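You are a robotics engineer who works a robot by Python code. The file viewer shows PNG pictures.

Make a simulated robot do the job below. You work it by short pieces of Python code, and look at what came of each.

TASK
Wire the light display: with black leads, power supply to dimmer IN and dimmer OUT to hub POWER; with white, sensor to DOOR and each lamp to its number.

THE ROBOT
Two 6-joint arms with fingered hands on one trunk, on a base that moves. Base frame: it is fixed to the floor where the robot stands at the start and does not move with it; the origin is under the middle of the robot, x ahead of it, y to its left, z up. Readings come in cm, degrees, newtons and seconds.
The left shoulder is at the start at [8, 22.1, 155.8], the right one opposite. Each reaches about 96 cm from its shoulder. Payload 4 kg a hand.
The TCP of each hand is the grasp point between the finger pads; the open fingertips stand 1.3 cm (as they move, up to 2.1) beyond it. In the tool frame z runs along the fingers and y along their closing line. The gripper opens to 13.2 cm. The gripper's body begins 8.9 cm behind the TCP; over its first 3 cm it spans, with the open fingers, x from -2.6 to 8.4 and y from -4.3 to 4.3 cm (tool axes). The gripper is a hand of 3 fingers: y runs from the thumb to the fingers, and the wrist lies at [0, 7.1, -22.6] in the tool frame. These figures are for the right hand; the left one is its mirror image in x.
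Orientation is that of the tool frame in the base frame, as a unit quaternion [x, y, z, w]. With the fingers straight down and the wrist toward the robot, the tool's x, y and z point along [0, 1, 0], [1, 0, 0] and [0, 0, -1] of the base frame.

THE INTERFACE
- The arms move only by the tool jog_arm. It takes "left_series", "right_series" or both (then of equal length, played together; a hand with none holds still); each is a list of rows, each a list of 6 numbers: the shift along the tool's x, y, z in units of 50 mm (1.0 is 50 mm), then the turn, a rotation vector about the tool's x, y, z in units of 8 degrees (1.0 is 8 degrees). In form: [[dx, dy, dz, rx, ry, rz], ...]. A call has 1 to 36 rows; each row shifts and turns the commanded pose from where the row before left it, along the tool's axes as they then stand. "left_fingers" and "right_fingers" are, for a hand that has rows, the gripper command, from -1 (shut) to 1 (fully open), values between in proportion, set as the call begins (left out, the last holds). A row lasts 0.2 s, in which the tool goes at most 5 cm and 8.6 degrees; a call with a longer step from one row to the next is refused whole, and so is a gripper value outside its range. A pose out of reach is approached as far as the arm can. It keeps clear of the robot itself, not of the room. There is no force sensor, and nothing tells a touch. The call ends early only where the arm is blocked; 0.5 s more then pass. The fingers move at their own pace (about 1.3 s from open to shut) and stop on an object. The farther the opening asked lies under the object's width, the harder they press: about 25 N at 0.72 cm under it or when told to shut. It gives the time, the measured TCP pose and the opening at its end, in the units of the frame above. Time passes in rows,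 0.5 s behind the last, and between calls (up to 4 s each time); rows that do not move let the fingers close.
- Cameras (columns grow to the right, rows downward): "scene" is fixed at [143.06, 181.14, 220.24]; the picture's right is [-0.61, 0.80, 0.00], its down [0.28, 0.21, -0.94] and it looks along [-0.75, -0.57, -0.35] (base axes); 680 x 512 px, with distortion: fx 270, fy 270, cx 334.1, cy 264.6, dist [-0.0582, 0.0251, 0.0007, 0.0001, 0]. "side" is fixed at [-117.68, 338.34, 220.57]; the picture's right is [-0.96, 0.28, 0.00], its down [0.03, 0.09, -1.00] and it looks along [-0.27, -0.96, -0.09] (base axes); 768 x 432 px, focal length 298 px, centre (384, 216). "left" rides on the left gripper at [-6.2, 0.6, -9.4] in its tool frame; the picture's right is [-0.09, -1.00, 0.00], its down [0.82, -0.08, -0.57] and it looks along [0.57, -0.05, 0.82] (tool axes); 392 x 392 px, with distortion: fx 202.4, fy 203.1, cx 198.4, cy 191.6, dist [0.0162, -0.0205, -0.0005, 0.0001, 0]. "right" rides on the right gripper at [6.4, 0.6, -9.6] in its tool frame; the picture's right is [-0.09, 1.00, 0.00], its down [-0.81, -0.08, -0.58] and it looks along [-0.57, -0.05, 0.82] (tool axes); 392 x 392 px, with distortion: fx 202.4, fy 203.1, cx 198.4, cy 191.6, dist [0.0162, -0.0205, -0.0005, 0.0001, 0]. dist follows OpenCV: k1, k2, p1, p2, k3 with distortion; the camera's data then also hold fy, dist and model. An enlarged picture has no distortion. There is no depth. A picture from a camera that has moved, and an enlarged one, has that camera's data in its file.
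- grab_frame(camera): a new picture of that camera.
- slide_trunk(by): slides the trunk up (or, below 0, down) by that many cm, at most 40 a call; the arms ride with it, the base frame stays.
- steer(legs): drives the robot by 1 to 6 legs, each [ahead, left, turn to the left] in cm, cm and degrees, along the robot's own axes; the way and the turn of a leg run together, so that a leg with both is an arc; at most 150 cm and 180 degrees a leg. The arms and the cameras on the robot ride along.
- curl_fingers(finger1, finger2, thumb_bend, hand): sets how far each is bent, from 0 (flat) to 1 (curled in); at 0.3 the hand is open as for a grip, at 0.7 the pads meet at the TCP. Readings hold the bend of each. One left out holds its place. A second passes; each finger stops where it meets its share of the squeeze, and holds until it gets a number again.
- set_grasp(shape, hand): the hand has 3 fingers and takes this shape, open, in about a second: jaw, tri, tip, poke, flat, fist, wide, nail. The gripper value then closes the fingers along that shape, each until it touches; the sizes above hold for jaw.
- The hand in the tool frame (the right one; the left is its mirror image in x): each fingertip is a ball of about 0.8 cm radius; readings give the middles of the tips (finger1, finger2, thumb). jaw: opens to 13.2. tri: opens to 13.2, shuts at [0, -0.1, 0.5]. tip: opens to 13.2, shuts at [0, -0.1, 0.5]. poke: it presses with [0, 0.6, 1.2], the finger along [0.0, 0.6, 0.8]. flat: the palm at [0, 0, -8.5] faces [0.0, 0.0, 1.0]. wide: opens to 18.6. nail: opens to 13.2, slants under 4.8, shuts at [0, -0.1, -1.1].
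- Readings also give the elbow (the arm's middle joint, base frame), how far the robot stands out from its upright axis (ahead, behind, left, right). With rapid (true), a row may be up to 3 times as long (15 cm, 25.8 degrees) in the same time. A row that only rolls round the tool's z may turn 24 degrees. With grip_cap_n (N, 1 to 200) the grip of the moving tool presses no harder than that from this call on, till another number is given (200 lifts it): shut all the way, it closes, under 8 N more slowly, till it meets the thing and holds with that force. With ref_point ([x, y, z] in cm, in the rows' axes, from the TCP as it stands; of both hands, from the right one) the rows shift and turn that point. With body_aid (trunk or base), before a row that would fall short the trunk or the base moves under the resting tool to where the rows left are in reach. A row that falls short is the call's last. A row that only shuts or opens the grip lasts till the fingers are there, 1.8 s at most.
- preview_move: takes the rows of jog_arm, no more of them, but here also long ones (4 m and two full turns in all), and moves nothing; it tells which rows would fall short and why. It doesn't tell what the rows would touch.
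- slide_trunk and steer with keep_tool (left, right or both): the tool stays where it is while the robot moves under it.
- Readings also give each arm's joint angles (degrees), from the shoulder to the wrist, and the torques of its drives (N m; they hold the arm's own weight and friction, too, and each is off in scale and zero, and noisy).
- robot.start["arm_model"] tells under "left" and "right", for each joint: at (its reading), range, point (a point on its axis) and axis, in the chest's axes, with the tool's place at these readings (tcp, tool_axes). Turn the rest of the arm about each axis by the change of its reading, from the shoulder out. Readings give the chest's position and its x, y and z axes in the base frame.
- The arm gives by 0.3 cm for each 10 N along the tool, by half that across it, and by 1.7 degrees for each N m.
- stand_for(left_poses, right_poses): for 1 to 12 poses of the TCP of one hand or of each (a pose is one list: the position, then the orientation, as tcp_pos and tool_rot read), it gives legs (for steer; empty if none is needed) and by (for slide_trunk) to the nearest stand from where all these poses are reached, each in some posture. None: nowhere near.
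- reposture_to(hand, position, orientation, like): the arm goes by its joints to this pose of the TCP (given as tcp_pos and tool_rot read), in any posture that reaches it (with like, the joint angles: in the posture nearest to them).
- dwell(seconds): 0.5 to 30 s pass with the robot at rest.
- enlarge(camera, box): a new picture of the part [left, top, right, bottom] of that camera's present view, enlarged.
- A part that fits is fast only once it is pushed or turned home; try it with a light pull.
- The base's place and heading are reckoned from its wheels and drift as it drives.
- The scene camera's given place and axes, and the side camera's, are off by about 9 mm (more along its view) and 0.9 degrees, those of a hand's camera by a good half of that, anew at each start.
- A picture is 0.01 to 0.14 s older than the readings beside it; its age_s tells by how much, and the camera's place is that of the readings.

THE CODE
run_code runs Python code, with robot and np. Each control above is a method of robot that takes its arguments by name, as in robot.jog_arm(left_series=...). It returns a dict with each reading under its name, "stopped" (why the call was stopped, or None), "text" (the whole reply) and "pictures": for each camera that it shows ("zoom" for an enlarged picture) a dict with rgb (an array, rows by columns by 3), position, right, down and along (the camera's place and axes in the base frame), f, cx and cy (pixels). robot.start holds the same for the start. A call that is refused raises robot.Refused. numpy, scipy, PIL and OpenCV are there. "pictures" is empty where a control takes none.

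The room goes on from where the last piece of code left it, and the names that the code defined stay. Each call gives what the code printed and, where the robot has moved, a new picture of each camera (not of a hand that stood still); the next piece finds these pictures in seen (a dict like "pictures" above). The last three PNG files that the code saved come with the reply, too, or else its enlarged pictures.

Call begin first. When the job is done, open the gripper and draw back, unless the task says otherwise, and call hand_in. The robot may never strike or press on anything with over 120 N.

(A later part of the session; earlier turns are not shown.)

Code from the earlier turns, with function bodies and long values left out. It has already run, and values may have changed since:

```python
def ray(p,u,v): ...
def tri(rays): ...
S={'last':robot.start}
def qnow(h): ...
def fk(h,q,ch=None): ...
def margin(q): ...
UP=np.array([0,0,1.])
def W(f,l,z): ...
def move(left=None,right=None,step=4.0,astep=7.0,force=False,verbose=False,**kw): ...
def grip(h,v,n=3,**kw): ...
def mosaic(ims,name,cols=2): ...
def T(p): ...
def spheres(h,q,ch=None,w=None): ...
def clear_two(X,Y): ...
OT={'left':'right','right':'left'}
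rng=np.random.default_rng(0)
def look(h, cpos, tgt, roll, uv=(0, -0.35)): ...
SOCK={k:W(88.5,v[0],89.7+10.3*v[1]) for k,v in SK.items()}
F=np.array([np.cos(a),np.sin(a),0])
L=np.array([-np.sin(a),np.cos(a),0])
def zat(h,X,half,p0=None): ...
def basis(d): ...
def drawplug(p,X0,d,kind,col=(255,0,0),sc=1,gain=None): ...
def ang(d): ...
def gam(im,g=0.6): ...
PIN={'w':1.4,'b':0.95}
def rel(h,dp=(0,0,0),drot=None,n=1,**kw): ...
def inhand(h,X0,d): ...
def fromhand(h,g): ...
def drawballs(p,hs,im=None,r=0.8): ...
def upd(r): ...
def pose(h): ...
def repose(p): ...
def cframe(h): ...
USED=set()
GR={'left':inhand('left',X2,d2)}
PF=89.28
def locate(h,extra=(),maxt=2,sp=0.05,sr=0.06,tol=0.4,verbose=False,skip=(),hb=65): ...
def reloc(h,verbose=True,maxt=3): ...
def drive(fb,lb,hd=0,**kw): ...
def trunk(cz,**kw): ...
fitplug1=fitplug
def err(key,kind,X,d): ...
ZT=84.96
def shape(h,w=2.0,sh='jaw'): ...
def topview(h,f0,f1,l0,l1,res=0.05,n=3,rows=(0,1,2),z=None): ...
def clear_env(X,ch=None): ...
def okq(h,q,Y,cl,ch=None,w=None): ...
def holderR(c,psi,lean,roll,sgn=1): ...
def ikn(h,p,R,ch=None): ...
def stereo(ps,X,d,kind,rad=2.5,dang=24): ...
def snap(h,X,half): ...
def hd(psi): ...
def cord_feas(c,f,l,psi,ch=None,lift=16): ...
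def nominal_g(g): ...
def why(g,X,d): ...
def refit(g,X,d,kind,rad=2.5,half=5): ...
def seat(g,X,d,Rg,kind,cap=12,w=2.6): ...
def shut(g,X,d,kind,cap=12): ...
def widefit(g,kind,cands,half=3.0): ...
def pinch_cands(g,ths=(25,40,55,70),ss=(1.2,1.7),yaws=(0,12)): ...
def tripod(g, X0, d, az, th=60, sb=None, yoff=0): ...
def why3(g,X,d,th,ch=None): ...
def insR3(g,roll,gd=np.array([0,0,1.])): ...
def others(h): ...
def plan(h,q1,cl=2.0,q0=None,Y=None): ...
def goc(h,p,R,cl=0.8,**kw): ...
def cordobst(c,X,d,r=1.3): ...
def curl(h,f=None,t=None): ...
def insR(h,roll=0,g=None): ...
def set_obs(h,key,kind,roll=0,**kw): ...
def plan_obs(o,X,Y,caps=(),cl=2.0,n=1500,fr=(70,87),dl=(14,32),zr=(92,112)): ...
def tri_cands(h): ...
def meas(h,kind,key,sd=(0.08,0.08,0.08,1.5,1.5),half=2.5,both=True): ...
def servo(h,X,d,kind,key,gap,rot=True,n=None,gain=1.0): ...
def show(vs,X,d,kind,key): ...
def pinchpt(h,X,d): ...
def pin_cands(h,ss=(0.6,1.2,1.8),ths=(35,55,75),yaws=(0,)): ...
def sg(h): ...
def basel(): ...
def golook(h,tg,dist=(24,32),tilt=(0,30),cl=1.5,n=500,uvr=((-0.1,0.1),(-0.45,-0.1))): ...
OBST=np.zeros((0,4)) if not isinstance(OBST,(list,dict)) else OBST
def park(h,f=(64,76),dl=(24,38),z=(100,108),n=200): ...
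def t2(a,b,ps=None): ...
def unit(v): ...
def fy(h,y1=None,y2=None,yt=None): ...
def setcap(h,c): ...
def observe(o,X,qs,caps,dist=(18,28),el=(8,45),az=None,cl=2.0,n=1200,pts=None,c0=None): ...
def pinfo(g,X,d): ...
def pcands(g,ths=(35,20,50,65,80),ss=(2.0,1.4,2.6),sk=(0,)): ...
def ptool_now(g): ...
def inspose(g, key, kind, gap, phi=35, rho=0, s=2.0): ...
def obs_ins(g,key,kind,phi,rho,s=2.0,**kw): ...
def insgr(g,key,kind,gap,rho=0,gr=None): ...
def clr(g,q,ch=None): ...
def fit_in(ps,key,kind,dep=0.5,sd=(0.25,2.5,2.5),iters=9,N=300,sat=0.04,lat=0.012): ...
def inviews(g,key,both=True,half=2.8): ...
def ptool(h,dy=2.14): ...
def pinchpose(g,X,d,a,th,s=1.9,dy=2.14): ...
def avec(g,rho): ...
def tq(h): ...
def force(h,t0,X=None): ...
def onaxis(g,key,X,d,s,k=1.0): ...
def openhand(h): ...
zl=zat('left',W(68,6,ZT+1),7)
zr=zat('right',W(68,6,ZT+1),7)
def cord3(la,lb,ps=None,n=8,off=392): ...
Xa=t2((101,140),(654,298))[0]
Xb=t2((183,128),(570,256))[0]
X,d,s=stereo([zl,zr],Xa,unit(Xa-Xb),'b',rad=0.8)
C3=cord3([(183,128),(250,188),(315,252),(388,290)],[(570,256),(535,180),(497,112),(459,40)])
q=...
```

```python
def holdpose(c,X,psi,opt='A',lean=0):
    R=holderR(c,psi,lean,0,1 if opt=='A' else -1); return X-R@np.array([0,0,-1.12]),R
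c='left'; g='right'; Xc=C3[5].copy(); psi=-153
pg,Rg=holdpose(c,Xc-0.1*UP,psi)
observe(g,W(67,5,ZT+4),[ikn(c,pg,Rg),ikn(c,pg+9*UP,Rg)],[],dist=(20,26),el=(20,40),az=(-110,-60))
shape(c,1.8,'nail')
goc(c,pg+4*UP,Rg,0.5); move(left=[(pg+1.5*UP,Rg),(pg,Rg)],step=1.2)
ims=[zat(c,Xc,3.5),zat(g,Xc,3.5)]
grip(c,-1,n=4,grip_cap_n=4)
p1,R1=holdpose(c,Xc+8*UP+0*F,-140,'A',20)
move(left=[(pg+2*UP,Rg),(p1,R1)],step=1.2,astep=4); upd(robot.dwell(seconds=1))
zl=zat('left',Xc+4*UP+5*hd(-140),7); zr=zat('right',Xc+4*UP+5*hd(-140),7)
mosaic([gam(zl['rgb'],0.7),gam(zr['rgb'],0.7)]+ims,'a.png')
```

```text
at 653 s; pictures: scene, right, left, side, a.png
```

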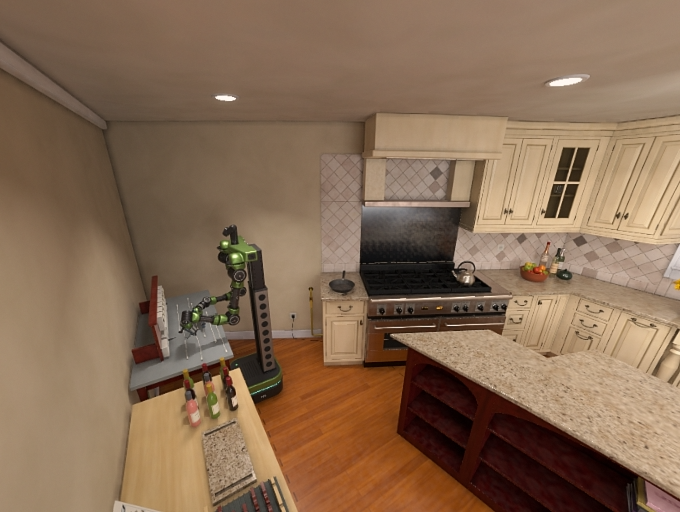

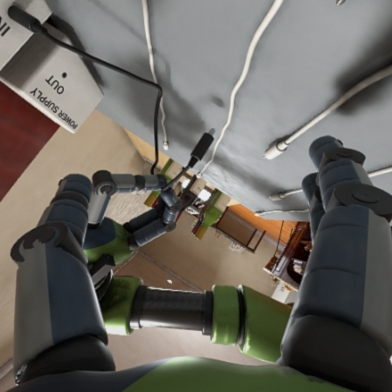

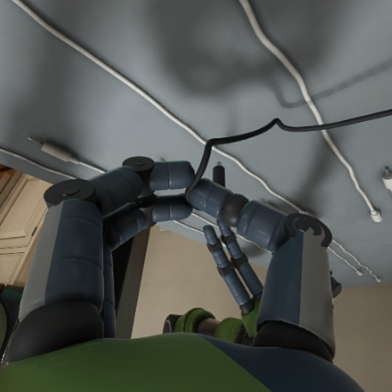

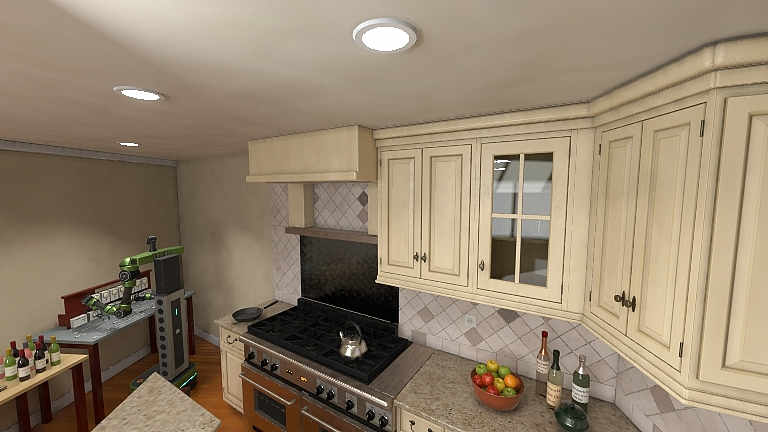

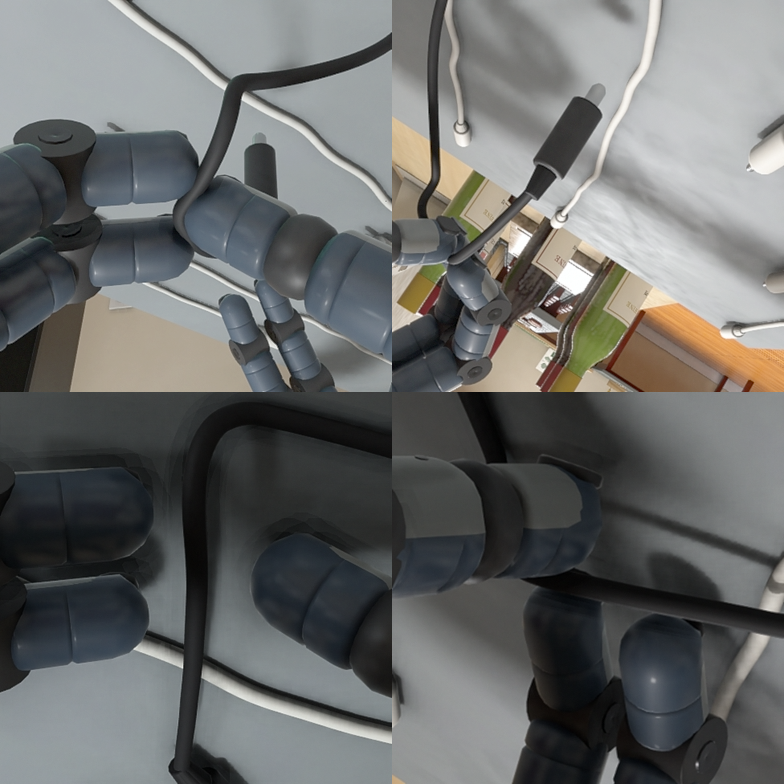

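```python
Xa=t2((260,148),(585,103))[0]; Xb=t2((263,197),(548,170))[0]
X,d,s=stereo([zl,zr],Xa,unit(Xa-Xb),'b',rad=0.8); print(T(pose('left')[0]))
def cordsph(c,X,d):
    P,R=pose(c); H=P+R@np.array([0,0,-1.1]); B=X-4*d; return [np.r_[B+(H-B)*t,0.3] for t in np.linspace(0.35,1,4)]
def grasp_plan(g,X,d,key,kind,ths=(50,42,58,35),cl=1.0,show=4,rhos=(-12,),ch=None,Y=None):
    Y=others(g) if Y is None else Y; q0=qnow(g); out=[]; b=basis(d)
    for th in ths:
        qi=[ikn(g,*inspose(g,key,kind,0,90-th,r),ch) for r in rhos]; qi=[q for q in qi if q is not None]
        for az in range(0,360,10):
            a=np.cos(np.radians(az))*b[:,1]+np.sin(np.radians(az))*b[:,2]; p,R=pinchpose(g,X,d,a,th,2.0); q=ikn(g,p,R,ch)
            if q is None or margin(q)<6 or q[4]>-15: continue
            q2=ikn(g,p-4*R[:,2],R,ch)
            if q2 is None or margin(q2)<4 or np.abs(q2-q).max()>30: continue
            Xs=spheres(g,q,ch,3.0); ce=min(clear_env(Xs,ch),clear_env(spheres(g,q2,ch,3.0),ch)); c2=min(clear_two(Xs,Y),clear_two(spheres(g,q2,ch,3.0),Y))
            if ce<0.3 or c2<cl: continue
            dq=min([np.abs(q-x).max() for x in qi]+[300])
            out.append((min(c2,4)*3+min(ce,2)*2+min(margin(q),25)*0.3-abs(th-50)*0.35-dq*0.05,th,a,q,c2,ce,dq))
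    out.sort(key=lambda x:-x[0])
    for o in out[:show]: print('th',o[1],'a',ang(o[2]).round(0),'q',o[3].round(0),'two %.1f env %.1f dq %.0f'%o[4:])
    return out
GP=grasp_plan('right',X,d,'PS','b',show=8)
mosaic([drawplug(z,X,d,'b') for z in (zl,zr)],'a.png')
```

```text
stereo det [0.62, 0.83] miss [0.1 0.1] fit [69.37  4.69 88.58] [ 47.19 -88.25] 0.84 vs pred [-0.13 -0.09  0.11]
[71.1   9.45 93.73]
th 50 a [117.   1.] q [ -28.   10.   99.   17.  -76. -139.] two 2.3 env 4.2 dq 300
th 50 a [107.   1.] q [ -30.    7.  103.   10.  -74. -128.] two 1.9 env 4.2 dq 292
th 50 a [127.   0.] q [ -27.   14.   95.   22.  -78. -150.] two 2.2 env 4.2 dq 300
th 50 a [97.  1.] q [ -32.    5.  106.    3.  -73. -116.] two 1.5 env 3.6 dq 280
th 50 a [87.  1.] q [ -34.    3.  109.   -5.  -74. -104.] two 1.2 env 3.3 dq 268
th 42 a [117.   1.] q [ -25.   10.   97.   26.  -73. -141.] two 2.4 env 4.2 dq 298
th 58 a [117.   1.] q [ -32.   11.  101.    8.  -78. -138.] two 2.3 env 4.3 dq 300
th 42 a [107.   1.] q [ -26.    6.  101.   20.  -70. -131.] two 2.0 env 4.2 dq 287
at 653 s; pictures: a.png
```

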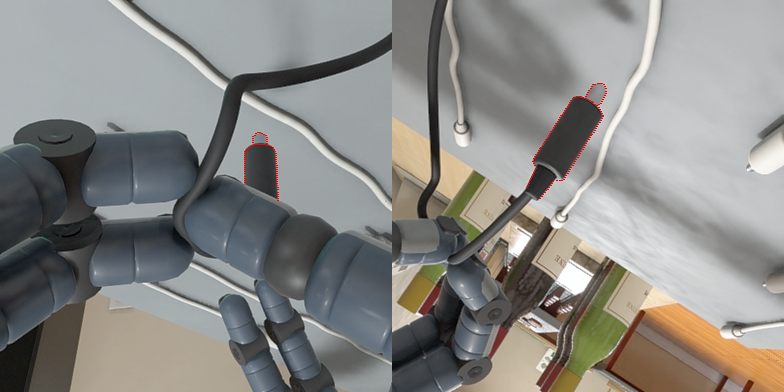

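```python
def pre_pinch(g,X,d,a,th,kind,s=2.05,y2=2.9,both=True):
    p,R=pinchpose(g,X,d,a,th,s); goc(g,p-7*R[:,2],R,0.8); fy(g,2.0,y2,2.0); move(**{g:[(p-3.5*R[:,2],R)]},step=2)
    X,d,vs=refit(g,X,d,kind,rad=0.9,half=3.3)
    p,R=pinchpose(g,X,d,a,th,s); move(**{g:[(p-1.5*R[:,2],R),(p,R)]},step=1.0); return X,d,vs
def fit2(g,X,d,kind,half=3.0,sd=(0.15,0.15,0.15,3,3),both=True):
    vs=[snap(h,X-1.3*d,half) for h in ((g,OT[g]) if both else (g,))]
    for z in vs: repose(z)
    X1,d1,s=max((fitplug1(vs,X,d,kind,sd=np.array(sd)*k,pol=-1 if kind=='b' else 0,iters=12,N=400) for k in (0.5,1,2)),key=lambda r:r[2]); print('fit',T(X1),ang(d1),round(s,2),'moved',T(X1-X)); return X1,d1,vs
def dr(vs,g,X,d,kind): return [drawballs(z,[g],drawplug(z,X,d,kind)) for z in vs]
g='right'; A=hd(103); th=50
X,d,vs=pre_pinch(g,X,d,A,th,'b'); ims=dr(vs,g,X,d,'b')
X,d,vs=fit2(g,X,d,'b'); pinfo(g,X,d)
mosaic(ims+dr(vs,g,X,d,'b'),'a.png')
```

```text
stereo det [0.85, 0.49] miss [0.05 0.05] fit [69.55  5.25 87.71] [ 31.71 -88.68] 0.8 vs pred [ 0.18  0.57 -0.87]
fit [69.49  5.24 87.65] [ 71.23 -88.22] 0.72 moved [-0.06 -0.01 -0.06]
s [3.99 2.41 1.72] r [3.07 2.28 2.12] out -0.01 theta 51 skew -9 gap 4.45
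at 671 s; pictures: scene, right, side, a.png
```

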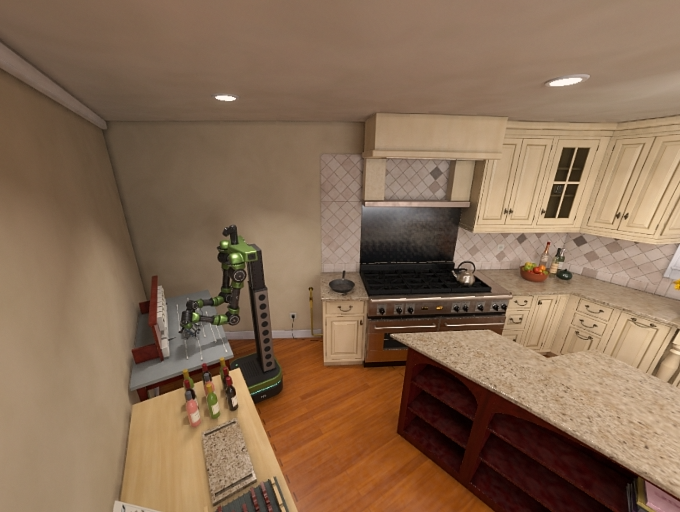

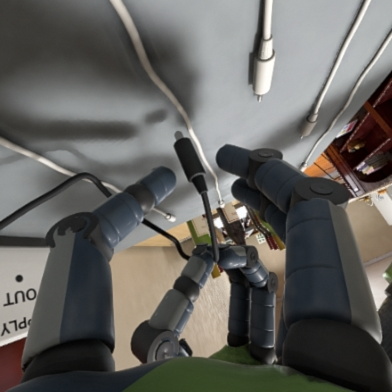

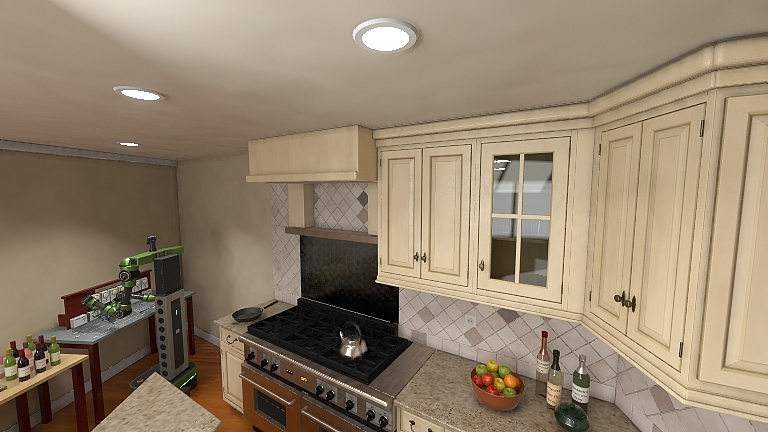

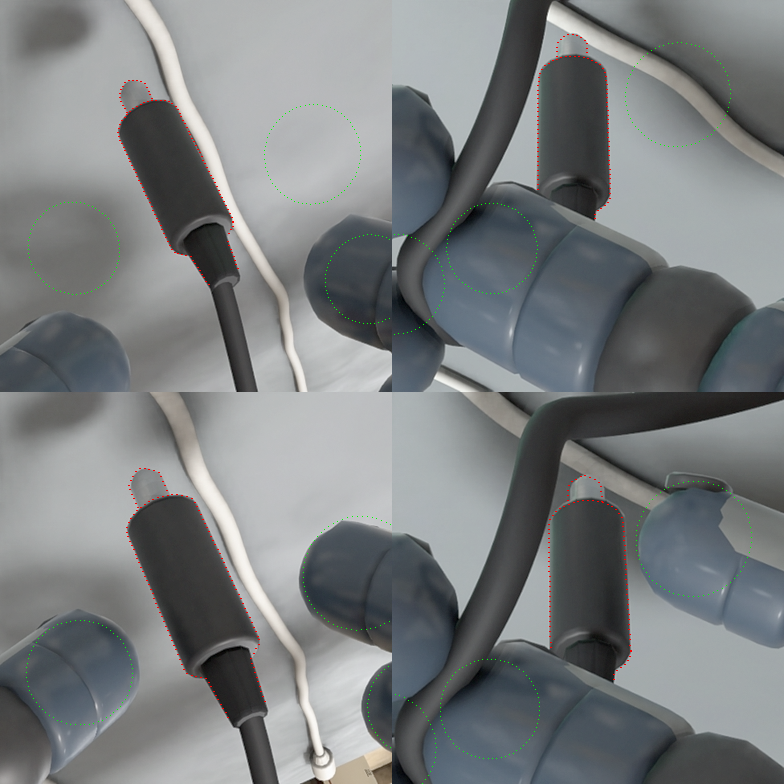

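```python
def pinch(g,X,d,kind,both=True):
    fy(g,1.42,None,1.42); ft=fy(g,0.72,None,0.78); print(ft.ravel())
    X,d,vs=fit2(g,X,d,kind,both=both); s=pinfo(g,X,d); GR[g]=inhand(g,X,d); return X,d,vs
X,d,vs=pinch(g,X,d,'b'); ims=dr(vs,g,X,d,'b')
grip('left',-0.25,n=4,grip_cap_n=200); ims.append(cframe('left')['rgb'])
P,R=pose('left'); move(left=[(P-5*R[:,2],R)],step=1.5); ims.append(cframe('left')['rgb'])
mosaic(ims,'a.png')
```

```text
[ 1.2   1.11  0.72 -1.18  3.08  0.6   0.01 -0.9   0.29]
fit [69.7   5.4  87.72] [ 10.67 -77.97] 0.69 moved [0.21 0.16 0.07]
s [4.35 2.18 2.02] r [2.53 1.18 1.21] out 0.12 theta 49 skew -4 gap 2.38
at 676 s; pictures: scene, right, left, side, a.png
```

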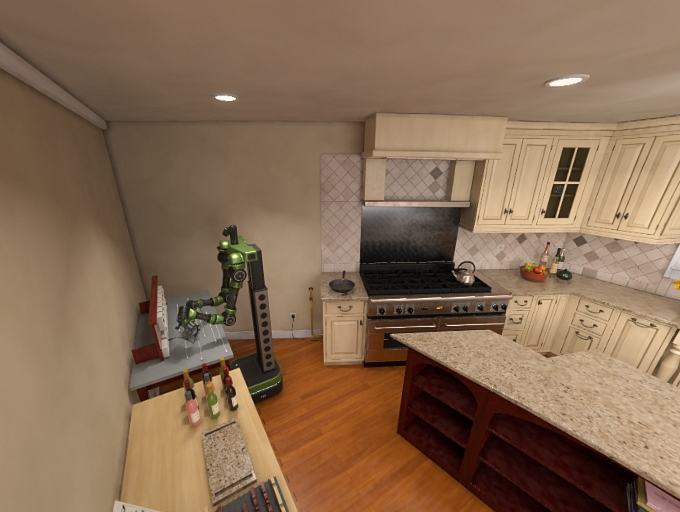

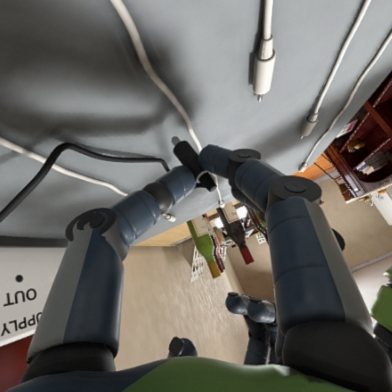

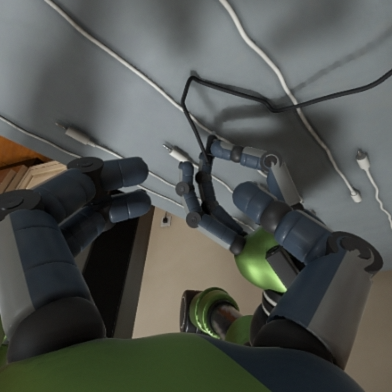

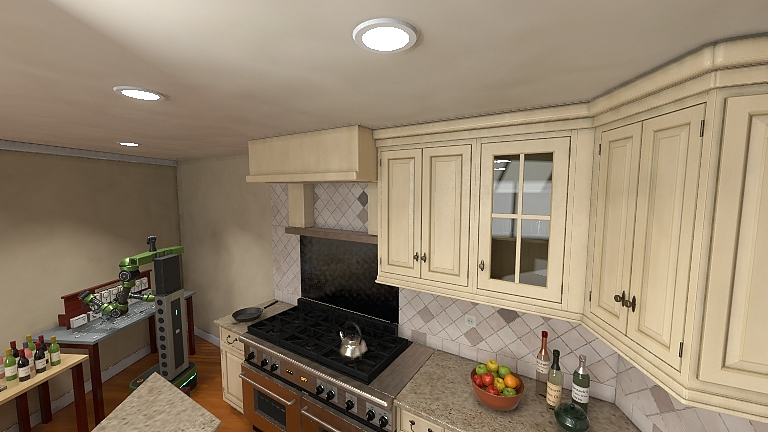

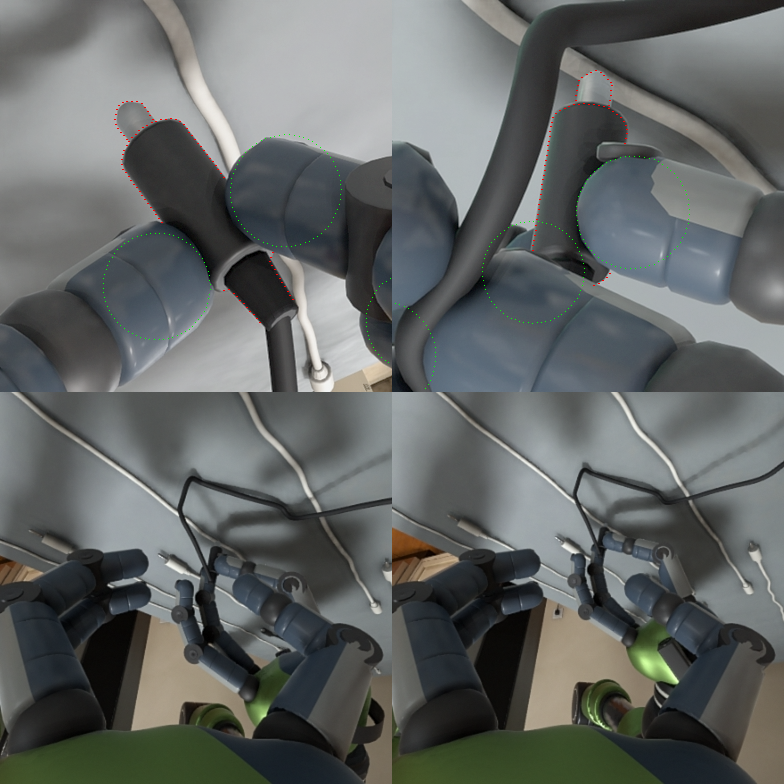

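```python
def plugobst():
    return [np.r_[SOCK[k]-t*F,r] for k in USED for t,r in ((0.8,0.65),(2.0,0.65),(3.2,0.4))]
def carry(g,p,R,lift=3,cl=0.8,dry=False,back=0):
    P0,R0=pose(g); q0=qnow(g); q1=ikn(g,p,R); Y=others(g); n=int(max(np.abs(q1-q0).max()/12,np.linalg.norm(p-P0)/4,3)); wps=[]; q=q0; worst=9
    for t in np.linspace(0,1,n+1)[1:]:
        Rt=fk(g,q0+(q1-q0)*t)[1] if t<1 else R; pt=P0+(p-P0)*t+(lift*UP-back*F)*np.sin(np.pi*t)**0.6*(t<1); q2=ikn(g,pt,Rt)
        if q2 is None or margin(q2)<2 or np.abs(q2-q).max()>45: raise RuntimeError('carry kin %.2f %s %s'%(t,q2,q))
        q=q2; Xs=spheres(g,q); worst=min(worst,clear_env(Xs),clear_two(Xs,Y)); wps.append((pt,Rt))
    if worst<cl: raise RuntimeError('carry clearance %.1f'%worst)
    if dry: return worst
    return move(**{g:wps},step=3.0,astep=6.5)
OBST[:]=plugobst()
openhand('left')
obs_ins(g,'PS','b',41,-18,2.1)
p,R=insgr(g,'PS','b',4,-18); print(ikn(g,p,R),ikn(g,*insgr(g,'PS','b',-1,-18)))
carry(g,p,R,lift=5,back=3)
X,d,ims=widefit(g,'b',[GR[g]]+pcands(g,ths=(35,50,65),ss=(2.1,))); pinfo(g,X,d); print(ang(d))
mosaic(ims,'a.png')
```

```text
obs 40 [array([ 81.,  32., 102.]), array([ 81.,  31., 104.])]
[ -55.4    23.27   65.64  -56.85  -42.75 -177.71] [ -51.2    29.39   55.91  -57.99  -37.27 -176.49]
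Traceback (most recent call last):
  File "code136", line 16, in <module>
    carry(g,p,R,lift=5,back=3)
    ~~~~~^^^^^^^^^^^^^^^^^^^^^
  File "code136", line 7, in carry
    if q2 is None or margin(q2)<2 or np.abs(q2-q).max()>45: raise RuntimeError('carry kin %.2f %s %s'%(t,q2,q))
                                                            ^^^^^^^^^^^^^^^^^^^^^^^^^^^^^^^^^^^^^^^^^^^^^^^^^^^
RuntimeError: carry kin 0.80 [ -55.25   20.74   83.74  -41.74  -60.19 -172.18] [ -51.77   19.04   94.41  -31.36  -71.5  -159.73]
at 679 s; pictures: scene, left, side
```

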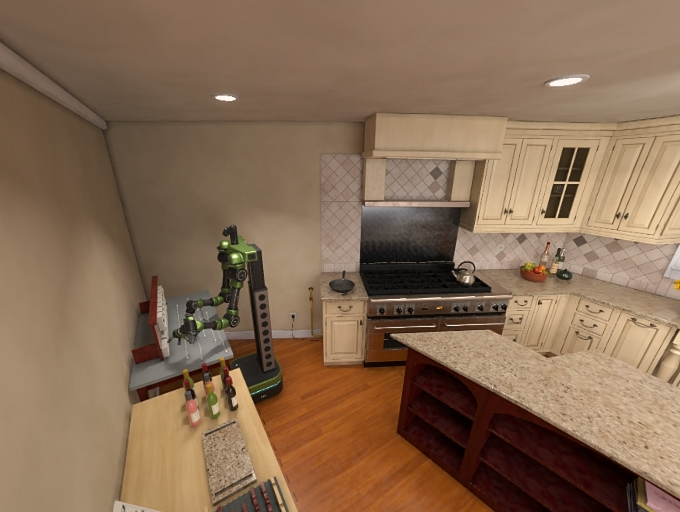

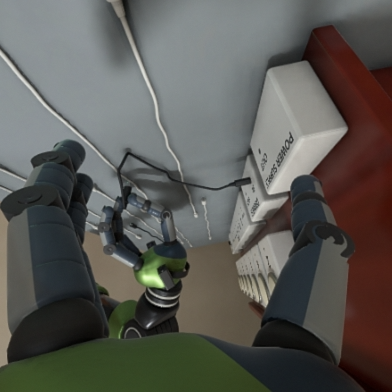

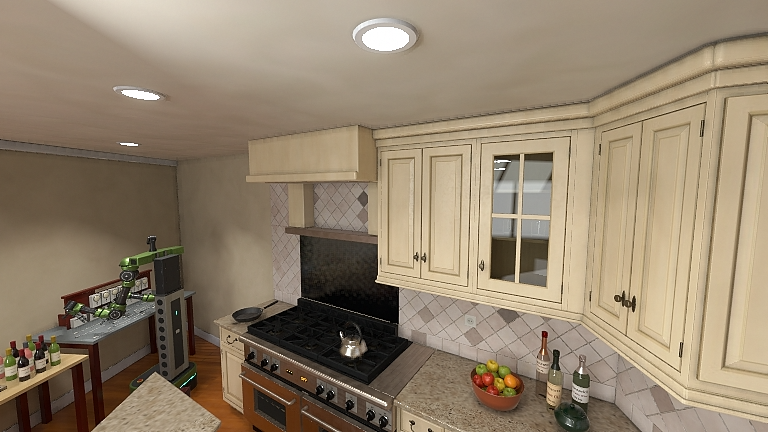

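```python
X,d,ims=widefit(g,'b',[GR[g]]+pcands(g,ths=(35,50,65),ss=(2.1,))); pinfo(g,X,d); print(qnow(g))
for rho in range(-40,41,10):
    q=ikn(g,*insgr(g,'PS','b',-0.6,rho)); q2=ikn(g,*insgr(g,'PS','b',4,rho)); print(rho,q.round(0),q2[3:].round(0),clr(g,q),round(clear_two(spheres(g,q),others(g)),1))
mosaic(ims,'a.png')
```

```text
held [ 1.42 -0.9   2.13] [ 0.44 -0.53  0.73] 0.7 [np.float64(0.7), np.float64(0.7), np.float64(0.7), np.float64(0.7)] [-4.35 -0.55 -2.39 -2.18 -1.12 -0.26 -1.96  1.09  0.6 ]
s [4.35 2.18 1.96] r [2.45 1.15 1.24] out 0.16 theta 49 skew -5 gap 2.38
[ -31.3    6.2  103.2    6.3  -72.2 -122.8]
-40 [ -54.   41.   30.  -71.  -45. -176.] [-66. -51. 177.] (np.float64(1.0), np.float64(4.6)) -1.0
-30 [ -53.   35.   44.  -65.  -43. -177.] [-62. -48. 180.] (np.float64(1.0), np.float64(5.8)) 0.2
-20 [ -52.   31.   53.  -62.  -39. -174.] [ -60.  -44. -176.] (np.float64(1.0), np.float64(6.8)) 1.8
-10 [ -51.   27.   60.  -59.  -36. -169.] [ -58.  -40. -170.] (np.float64(1.0), np.float64(7.7)) 3.5
0 [ -49.   24.   65.  -58.  -31. -162.] [ -58.  -36. -163.] (np.float64(1.0), np.float64(7.9)) 4.3
10 [ -48.   21.   69.  -60.  -27. -153.] [ -60.  -31. -153.] (np.float64(1.0), np.float64(7.7)) 4.4
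20 [ -46.   18.   72.  -65.  -22. -140.] [ -65.  -26. -140.] (np.float64(1.0), np.float64(6.8)) 4.9
30 [ -44.   16.   74.  -76.  -18. -120.] [ -74.  -22. -122.] (np.float64(1.0), np.float64(6.2)) 5.0
40 [-43.  14.  74. -96. -16. -91.] [-90. -20. -98.] (np.float64(1.0), np.float64(5.9)) 5.1
at 679 s; pictures: a.png
```

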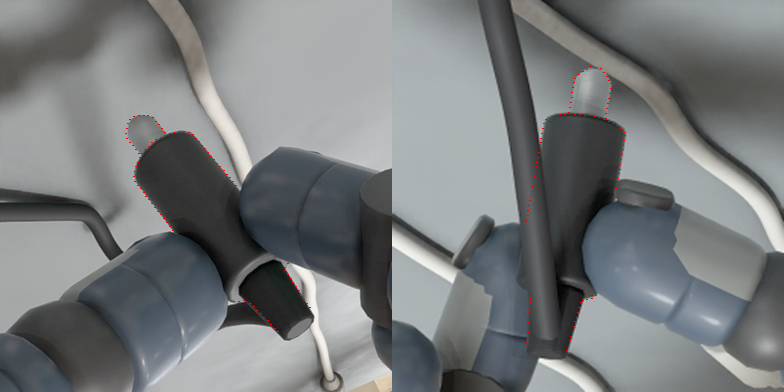

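```python
def rigid(g,kind,key,both=True):
    # refine the hand's pose on landmarks only; the plug is taken as fixed in the hand
    cframe(g); X,d=fromhand(g,GR[g]); z=zat(g,X+0.3*d,2.5); n=locate(g,[z],maxt=2); repose(z); X,d=fromhand(g,GR[g]); return X,d,z
def align_tip(g,key,kind):
    X,d,vs=meas(g,kind,key); servo(g,X,d,kind,key,1.0)
    X,d,vs=meas(g,kind,key); servo(g,X,d,kind,key,0.45)
    for k in range(4):
        X,d,vs=meas(g,kind,key); tip,an=err(key,kind,X,d)
        if np.linalg.norm(tip[1:])<0.045 and np.abs(an).max()<2.5 and k>0: break
        if k<3: servo(g,X,d,kind,key,0.25 if k==0 else 0.2,rot=np.abs(an).max()>1.5)
    pinfo(g,X,d); return X,d,vs
p,R=insgr(g,'PS','b',3,12); carry(g,p,R,lift=4,back=0)
X,d,ims=widefit(g,'b',[GR[g]]+pcands(g,ths=(35,50,65),ss=(2.1,))); pinfo(g,X,d); print(ang(d))
X,d,vs=align_tip(g,'PS','b')
mosaic(ims+show(vs,X,d,'b','PS'),'a.png')
```

```text
held [ 1.4  -0.87  2.16] [ 0.45 -0.53  0.72] 0.74 [np.float64(0.74), np.float64(0.74), np.float64(0.74), np.float64(0.74)] [-4.36 -0.61 -2.31 -2.18 -1.14 -0.19 -1.99  1.04  0.58]
s [4.36 2.18 1.99] r [2.38 1.15 1.19] out 0.20 theta 49 skew -5 gap 2.31
[-0.16  0.37]
tip [-2.91  0.09 -0.21] ang [-0.1  0.3] s 0.73 lm [3, 7] slip [-0.01  0.    0.01] t 683.6
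tip [-1.01 -0.24  0.1 ] ang [-0.4  0.2] s 0.66 lm [3, 6] slip [0.01 0.01 0.01] t 685.1
tip [-0.49 -0.07  0.05] ang [-0.1 -0.2] s 0.65 lm [3, 7] slip [-0.   -0.01 -0.04] t 685.7
tip [-0.29  0.13 -0.1 ] ang [-0.1 -0.3] s 0.65 lm [3, 7] slip [ 0.   -0.    0.01] t 686.3
tip [-0.22 -0.01  0.05] ang [-0.1 -0. ] s 0.69 lm [2, 7] slip [ 0.   -0.01  0.02] t 686.9
tip [-0.2  -0.03  0.04] ang [-0.1 -0.1] s 0.70 lm [2, 7] slip [-0.01  0.    0.  ] t 687.1
s [4.37 2.18 1.98] r [2.37 1.15 1.19] out 0.21 theta 49 skew -5 gap 2.31
at 687 s; pictures: scene, right, side, a.png
```

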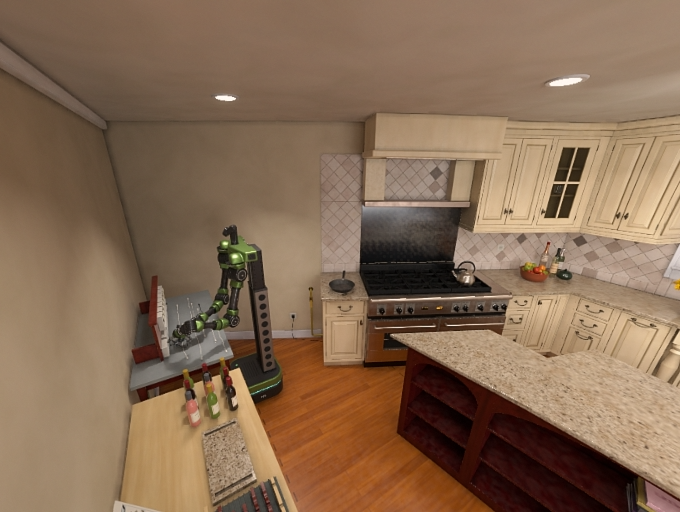

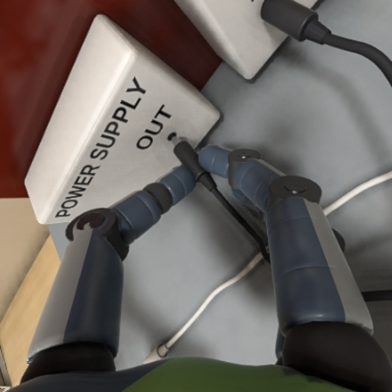

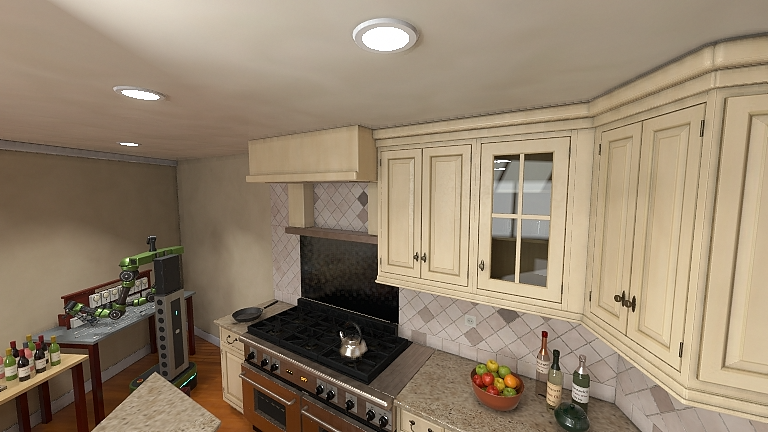

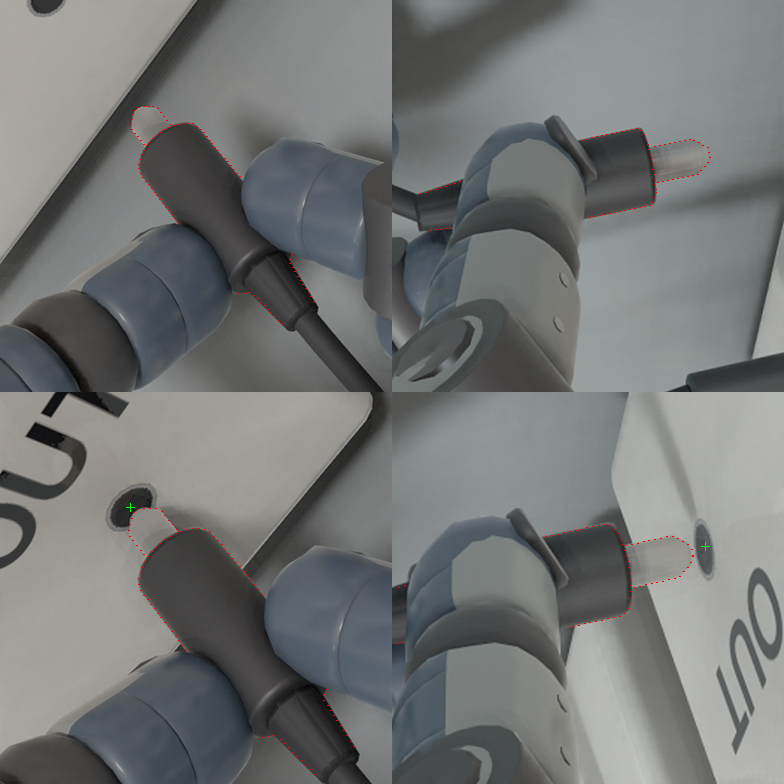

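```python
def stage1(g,key,kind,X,d,fmax=6.5,both=True):
    t0=tq(g); tip,_=err(key,kind,X,d); s0=pinfo(g,X,d); step=0.45
    rel(g,(0.3-tip[0])*F-0.5*(tip[1]*L+tip[2]*UP),n=3); dep=0.25
    for k in range(7):
        f=force(g,t0); vs=inviews(g,key,both); X,d,dep=fit_in(vs,key,kind,dep,sd=(0.15,2,2)); s=pinfo(g,X,d); print('   F',f.round(1))
        if f[0]>fmax or s<s0-0.2 or dep>PIN[kind]-0.04: break
        st=float(np.clip((fmax+1.5-f[0])*0.06,0.15,0.4)); rel(g,st*F+onaxis(g,key,X,d,s,0.6),n=2); dep+=0.4*st
    if f[0]>1.5: rel(g,-0.05*(f[0]-1)*F,n=1)
    return X,d,dep,vs
def stage2(g,key,kind,dep,rho,th=45,both=True,y2=2.9):
    fy(g,1.75,y2,1.75); vs=inviews(g,key,both); X,d,dep=fit_in(vs,key,kind,dep,sd=(0.12,3,3))
    p,R=pinchpose(g,X,unit(d+0.3*F),avec(g,rho),th,3.1,1.75); move(**{g:[(p,R)]},step=1,astep=4)
    vs=inviews(g,key,both); X,d,dep=fit_in(vs,key,kind,dep,sd=(0.08,2,2)); p,R=pinchpose(g,X,unit(d+0.3*F),avec(g,rho),th,3.1,1.75)
    if np.linalg.norm(p-pose(g)[0])>0.1: move(**{g:[(p,R)]},step=1,astep=4)
    t0=tq(g); fy(g,1.15,None,1.2); fy(g,0.62,None,0.68); f=force(g,t0)
    for k in range(7):
        vs=inviews(g,key,both); X,d,dep=fit_in(vs,key,kind,dep,sd=(0.12,2,2)); s=pinfo(g,X,d); print('   F',f.round(1))
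        if (dep>PIN[kind]-0.05 and f[0]>11) or f[0]>24 or s<2.6 or k==6: break
        rel(g,0.45*F+onaxis(g,key,X,d,s,0.6),n=2); f=force(g,t0); dep=min(dep+0.15,PIN[kind])
    for k in range(3):
        if f[0]<-1.5: break
        rel(g,-0.05*(f[0]+3)*F,n=2); f=force(g,t0)
    vs=inviews(g,key,both); X,d,dep=fit_in(vs,key,kind,dep,sd=(0.1,2,2)); print('pull',f.round(1))
    fy(g,1.9,None,1.9); return X,d,dep,vs
def leave(g,key,kind,up=3,back=5,both=True):
    P,R=pose(g); move(**{g:[(P-2*R[:,2],R),(P-back*R[:,2]+up*UP,R)]},step=2)
    vs=inviews(g,key,both); X,d,dep=fit_in(vs,key,kind,PIN[kind]-0.05,sd=(0.15,2,2))
    if dep>PIN[kind]-0.06: USED.add(key); OBST[:]=plugobst(); print('DONE',sorted(USED))
    return [drawplug(z,X,d,kind) for z in vs]
for rho in (12,20,28): print(rho,ikn(g,*pinchpose(g,SOCK['PS'],F,avec(g,rho),45,3.1,1.75)).round(0),ikn(g,*pinchpose(g,SOCK['PS'],F,avec(g,rho),55,3.1,1.75)).round(0))
X,d,dep,vs=stage1(g,'PS','b',X,d)
mosaic([drawplug(z,X,d,'b') for z in vs],'a.png')
```

```text
12 [ -44.   16.   77.  -34.  -17. -175.] [ -46.   15.   72.  -89.  -15. -125.]
20 [ -42.   14.   77.  -39.  -11. -163.] [ -45.   14.   72. -110.  -14.  -97.]
28 [ -41.   13.   77.  -66.   -6. -130.] [ -44.   13.   71. -129.  -17.  -71.]
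s [4.37 2.18 1.98] r [2.37 1.15 1.19] out 0.21 theta 49 skew -5 gap 2.31
PS depth 0.15 of 0.95  yaw -0.1 pitch 0.8  s 0.73
s [4.4  2.17 1.97] r [2.31 1.15 1.2 ] out 0.24 theta 48 skew -5 gap 2.31
   F [ 5.8  1.4 -1.6]
PS depth 0.23 of 0.95  yaw 0.9 pitch -0.0  s 0.74
s [4.3  2.11 1.88] r [2.35 1.12 1.22] out 0.19 theta 49 skew -6 gap 2.31
   F [ 6.8  1.3 -1.5]
at 689 s; pictures: scene, right, side, a.png
```

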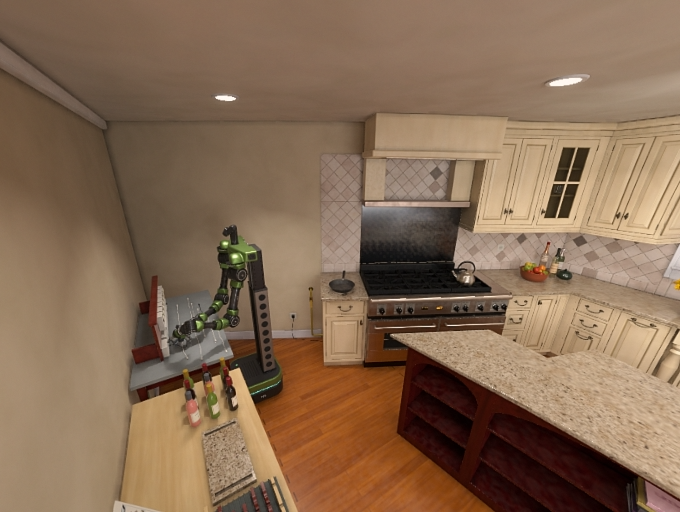

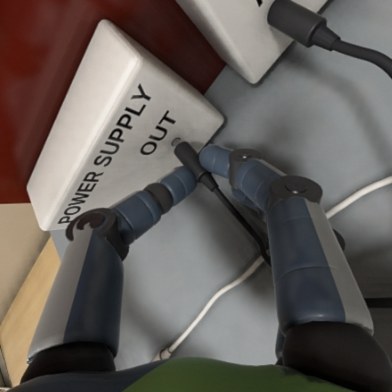

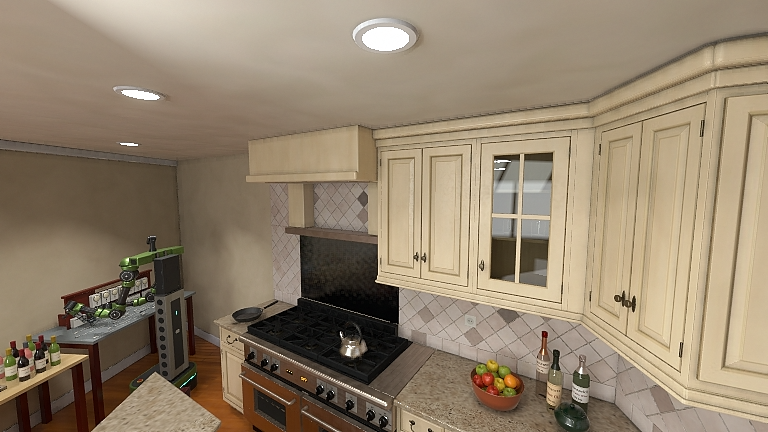

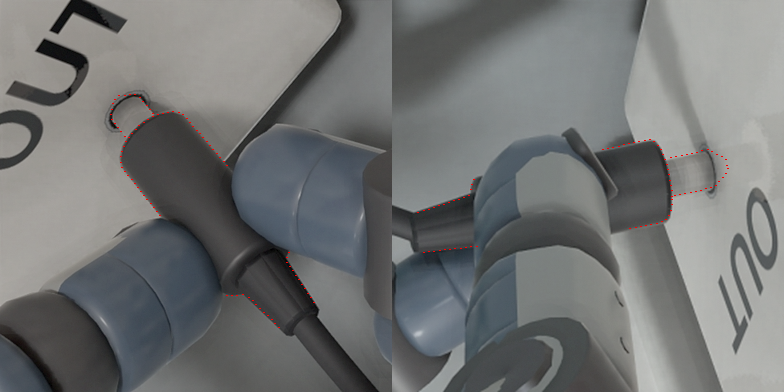

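```python
def push1(g,key,kind,dep,t0,both=True,smin=1.55,want=None):
    want=want or PIN[kind]-0.04; sp=None
    for k in range(9):
        f=force(g,t0); vs=inviews(g,key,both); X,d,dep=fit_in(vs,key,kind,dep,sd=(0.15,2,2)); s=pinfo(g,X,d); print('   F',f.round(1))
        slip=0 if sp is None else sp-s; sp=s
        if f[0]>16 or s<smin or dep>want or (slip>0.15 and dep>0.5*PIN[kind]) or k==8: break
        rel(g,0.3*F+onaxis(g,key,X,d,s,0.6),n=2); dep+=0.12
    if f[0]>1.5: rel(g,-0.045*(f[0]-1)*F,n=1)
    return X,d,dep,vs
t0=tq(g)
X,d,dep,vs=push1(g,'PS','b',dep,t0)
mosaic([drawplug(z,X,d,'b') for z in vs],'a.png')
```

```text
PS depth 0.26 of 0.95  yaw 1.4 pitch -0.6  s 0.75
s [4.31 2.14 1.9 ] r [2.36 1.11 1.22] out 0.20 theta 49 skew -6 gap 2.31
   F [0. 0. 0.]
PS depth 0.25 of 0.95  yaw 0.6 pitch 1.5  s 0.75
s [4.37 2.12 1.89] r [2.28 1.11 1.22] out 0.21 theta 47 skew -6 gap 2.31
   F [ 7.   1.6 -2. ]
PS depth 0.36 of 0.95  yaw 0.1 pitch 2.8  s 0.75
s [4.33 2.1  1.94] r [2.19 1.18 1.24] out 0.27 theta 46 skew -4 gap 2.36
   F [ 9.9  2.4 -2.2]
PS depth 0.44 of 0.95  yaw 0.9 pitch 2.0  s 0.77
s [4.18 2.08 1.9 ] r [2.15 1.09 1.18] out 0.26 theta 47 skew -5 gap 2.22
   F [12.   1.9 -1.9]
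PS depth 0.52 of 0.95  yaw 0.5 pitch 1.5  s 0.77
s [4.04 1.96 1.93] r [2.13 1.04 1.15] out 0.32 theta 47 skew -1 gap 2.09
   F [14.4  1.7 -2.2]
PS depth 0.57 of 0.95  yaw -4.7 pitch 3.0  s 0.73
s [3.52 1.09 0.74] r [2.21 1.15 1.32] out 0.65 theta 44 skew -9 gap 2.13
   F [ 9.8  5.7 -2.6]
at 694 s; pictures: scene, right, side, a.png
```

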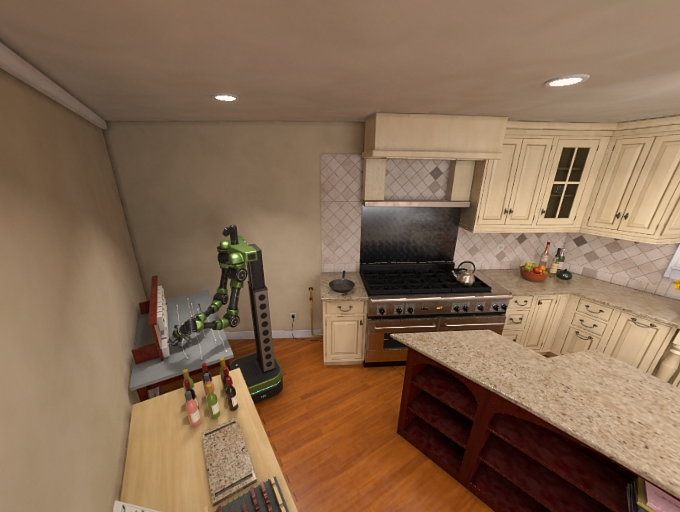

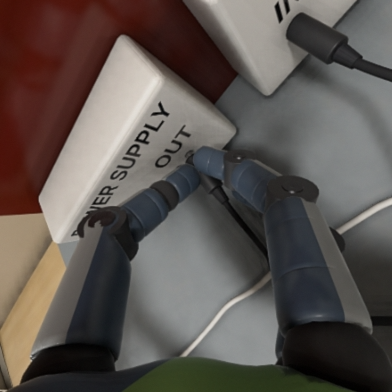

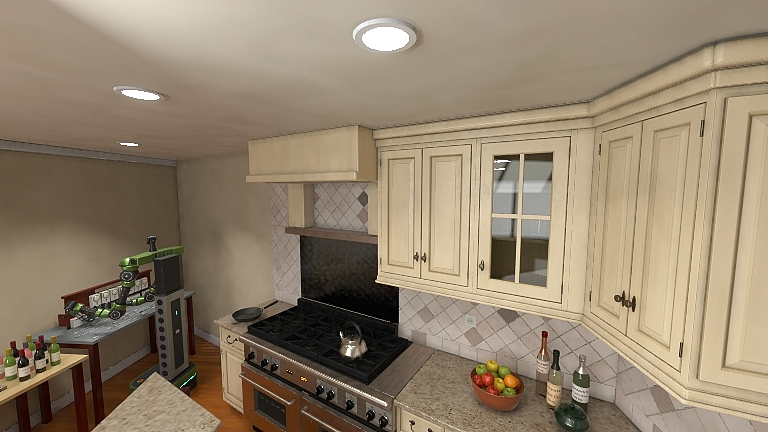

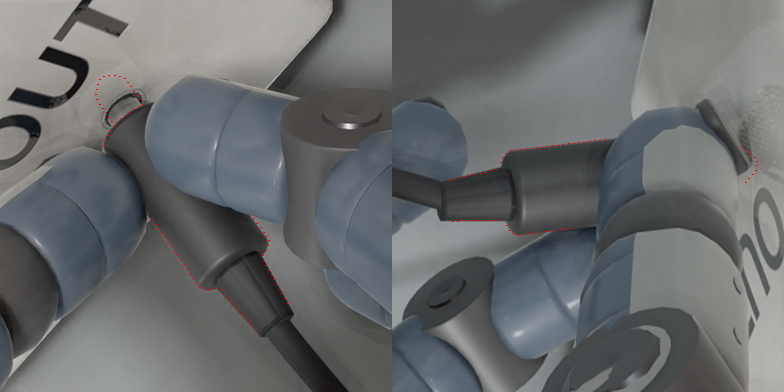

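```python
X,d,dep,vs=stage2(g,'PS','b',dep,10,th=51)
ims=leave(g,'PS','b')
mosaic(ims,'a.png')
```

```text
PS depth 0.52 of 0.95  yaw -2.4 pitch 3.4  s 0.69
PS depth 0.53 of 0.95  yaw -2.4 pitch 3.9  s 0.76
PS depth 0.53 of 0.95  yaw -0.5 pitch 2.4  s 0.74
s [5.   3.07 3.22] r [3.05 0.92 1.02] out 0.04 theta 52 skew 4 gap 1.94
   F [0.3 0.1 0. ]
PS depth 0.54 of 0.95  yaw -0.6 pitch 4.0  s 0.73
s [5.09 3.03 3.05] r [2.72 0.94 1.02] out -0.01 theta 51 skew 1 gap 1.96
   F [11.2  0.6 -1.6]
PS depth 0.96 of 0.95  yaw -1.0 pitch -0.4  s 0.76
s [4.81 2.91 2.93] r [2.98 0.93 1.15] out 0.01 theta 55 skew 0 gap 2.08
   F [12.5  1.7 -2. ]
PS depth 0.95 of 0.95  yaw -1.3 pitch -1.5  s 0.76
pull [-2.5  0.6  0.7]
PS depth 0.95 of 0.95  yaw 0.9 pitch 1.1  s 0.74
DONE ['IN', 'PS']
at 705 s; pictures: scene, right, side, a.png
```

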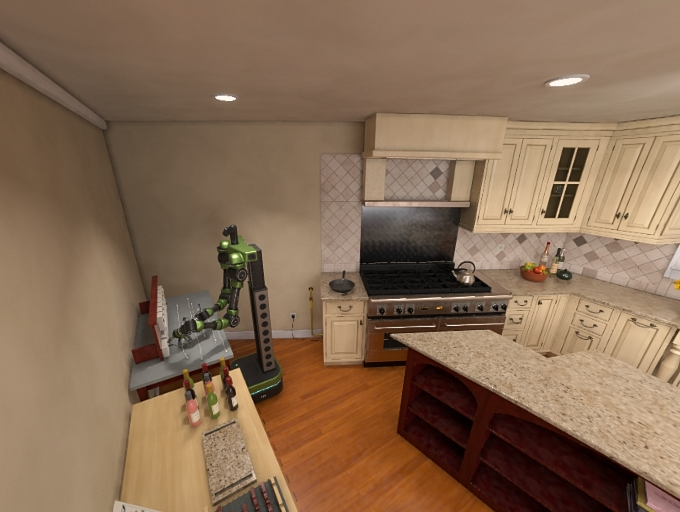

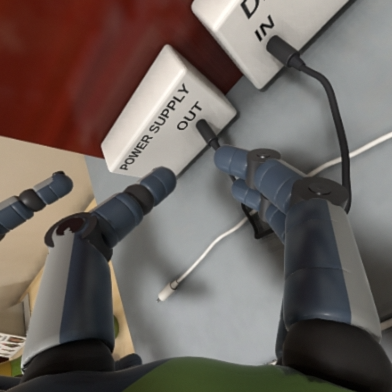

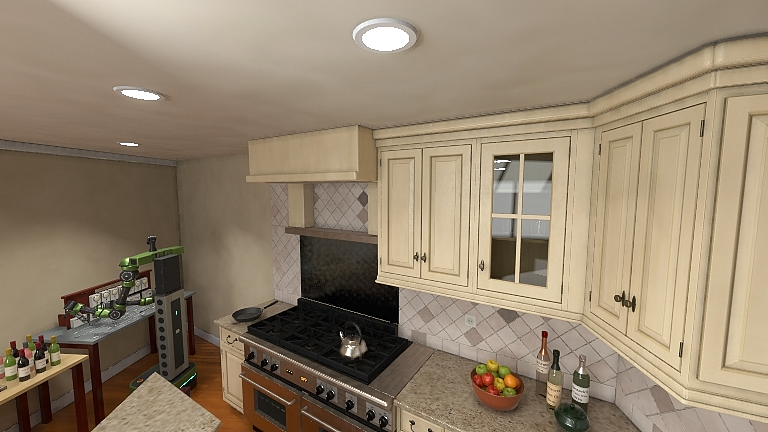

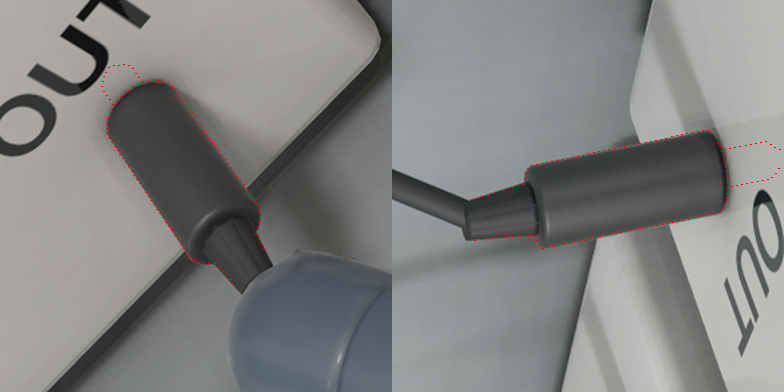

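```python
def clearup(h,z=100,f=79):
    P,R=pose(h); t=T(P); tgt=W(min(t[0],f),t[1],max(t[2],z))
    if np.linalg.norm(tgt-P)>0.5:
        try: goc(h,tgt,R,0.5)
        except RuntimeError as e: print('clearup',e); park(h)
def lookpanel(h):
    Y=others(h); q0=qnow(h); out=[]
    for k in range(400):
        l=basel()+sg(h)*rng.uniform(8,28); cp=W(rng.uniform(58,68),l,rng.uniform(104,116)); tg=W(PF,np.clip(l-sg(h)*rng.uniform(0,10),-50,0),93)
        p,R=look(h,cp,tg,rng.uniform(-40,40),(0,rng.uniform(-0.4,-0.1))); q=ikn(h,p,R)
        if q is not None and margin(q)>6 and q[4]<-15 and okq(h,q,Y,2.5,None,13.2): out.append((np.abs(q-q0).max(),p,R))
    for _,p,R in sorted(out,key=lambda x:x[0])[:5]:
        try: return goc(h,p,R,1.0)
        except RuntimeError as e: print(e)
    raise RuntimeError('no panel view')
def station(lb,cz=None,fb=24):
    drive(fb,lb,0)
    if cz: trunk(cz)
    for h in ('right','left'):
        if reloc(h): return
    for h in ('right','left'):
        try: lookpanel(h)
        except RuntimeError as e: print(e); continue
        if reloc(h): return
    raise RuntimeError('no reloc')
clearup('right'); openhand('right'); clearup('left',104,76)
park('left',dl=(18,30)); park('right',dl=(10,30))
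station(-22)
golook('right',W(62,-30,ZT),dist=(24,28),tilt=(0,30))
mosaic([topview('right',48,90,-52,-5,0.07)],'a.png',1)
```

```text
clearup goal not clear [ -52.92    9.29   98.15  -46.54  -31.9  -171.27] env 0.8 two 8.4
stand (array([ 24.05, -22.36, 139.12]), np.float64(-0.99125136830664))
right locate ['H1t', 'H2t', 'H3t', 'H4t', 'H5t', 'H6t', 'H7', 'H7t', 'HD', 'HDt', 'HPt', 'L3', 'L7', 'hub'] shift [0.17 0.13 0.02] [ 0.04 -0.01  0.22] res 1.4
at 725 s; pictures: scene, right, left, side, a.png
```

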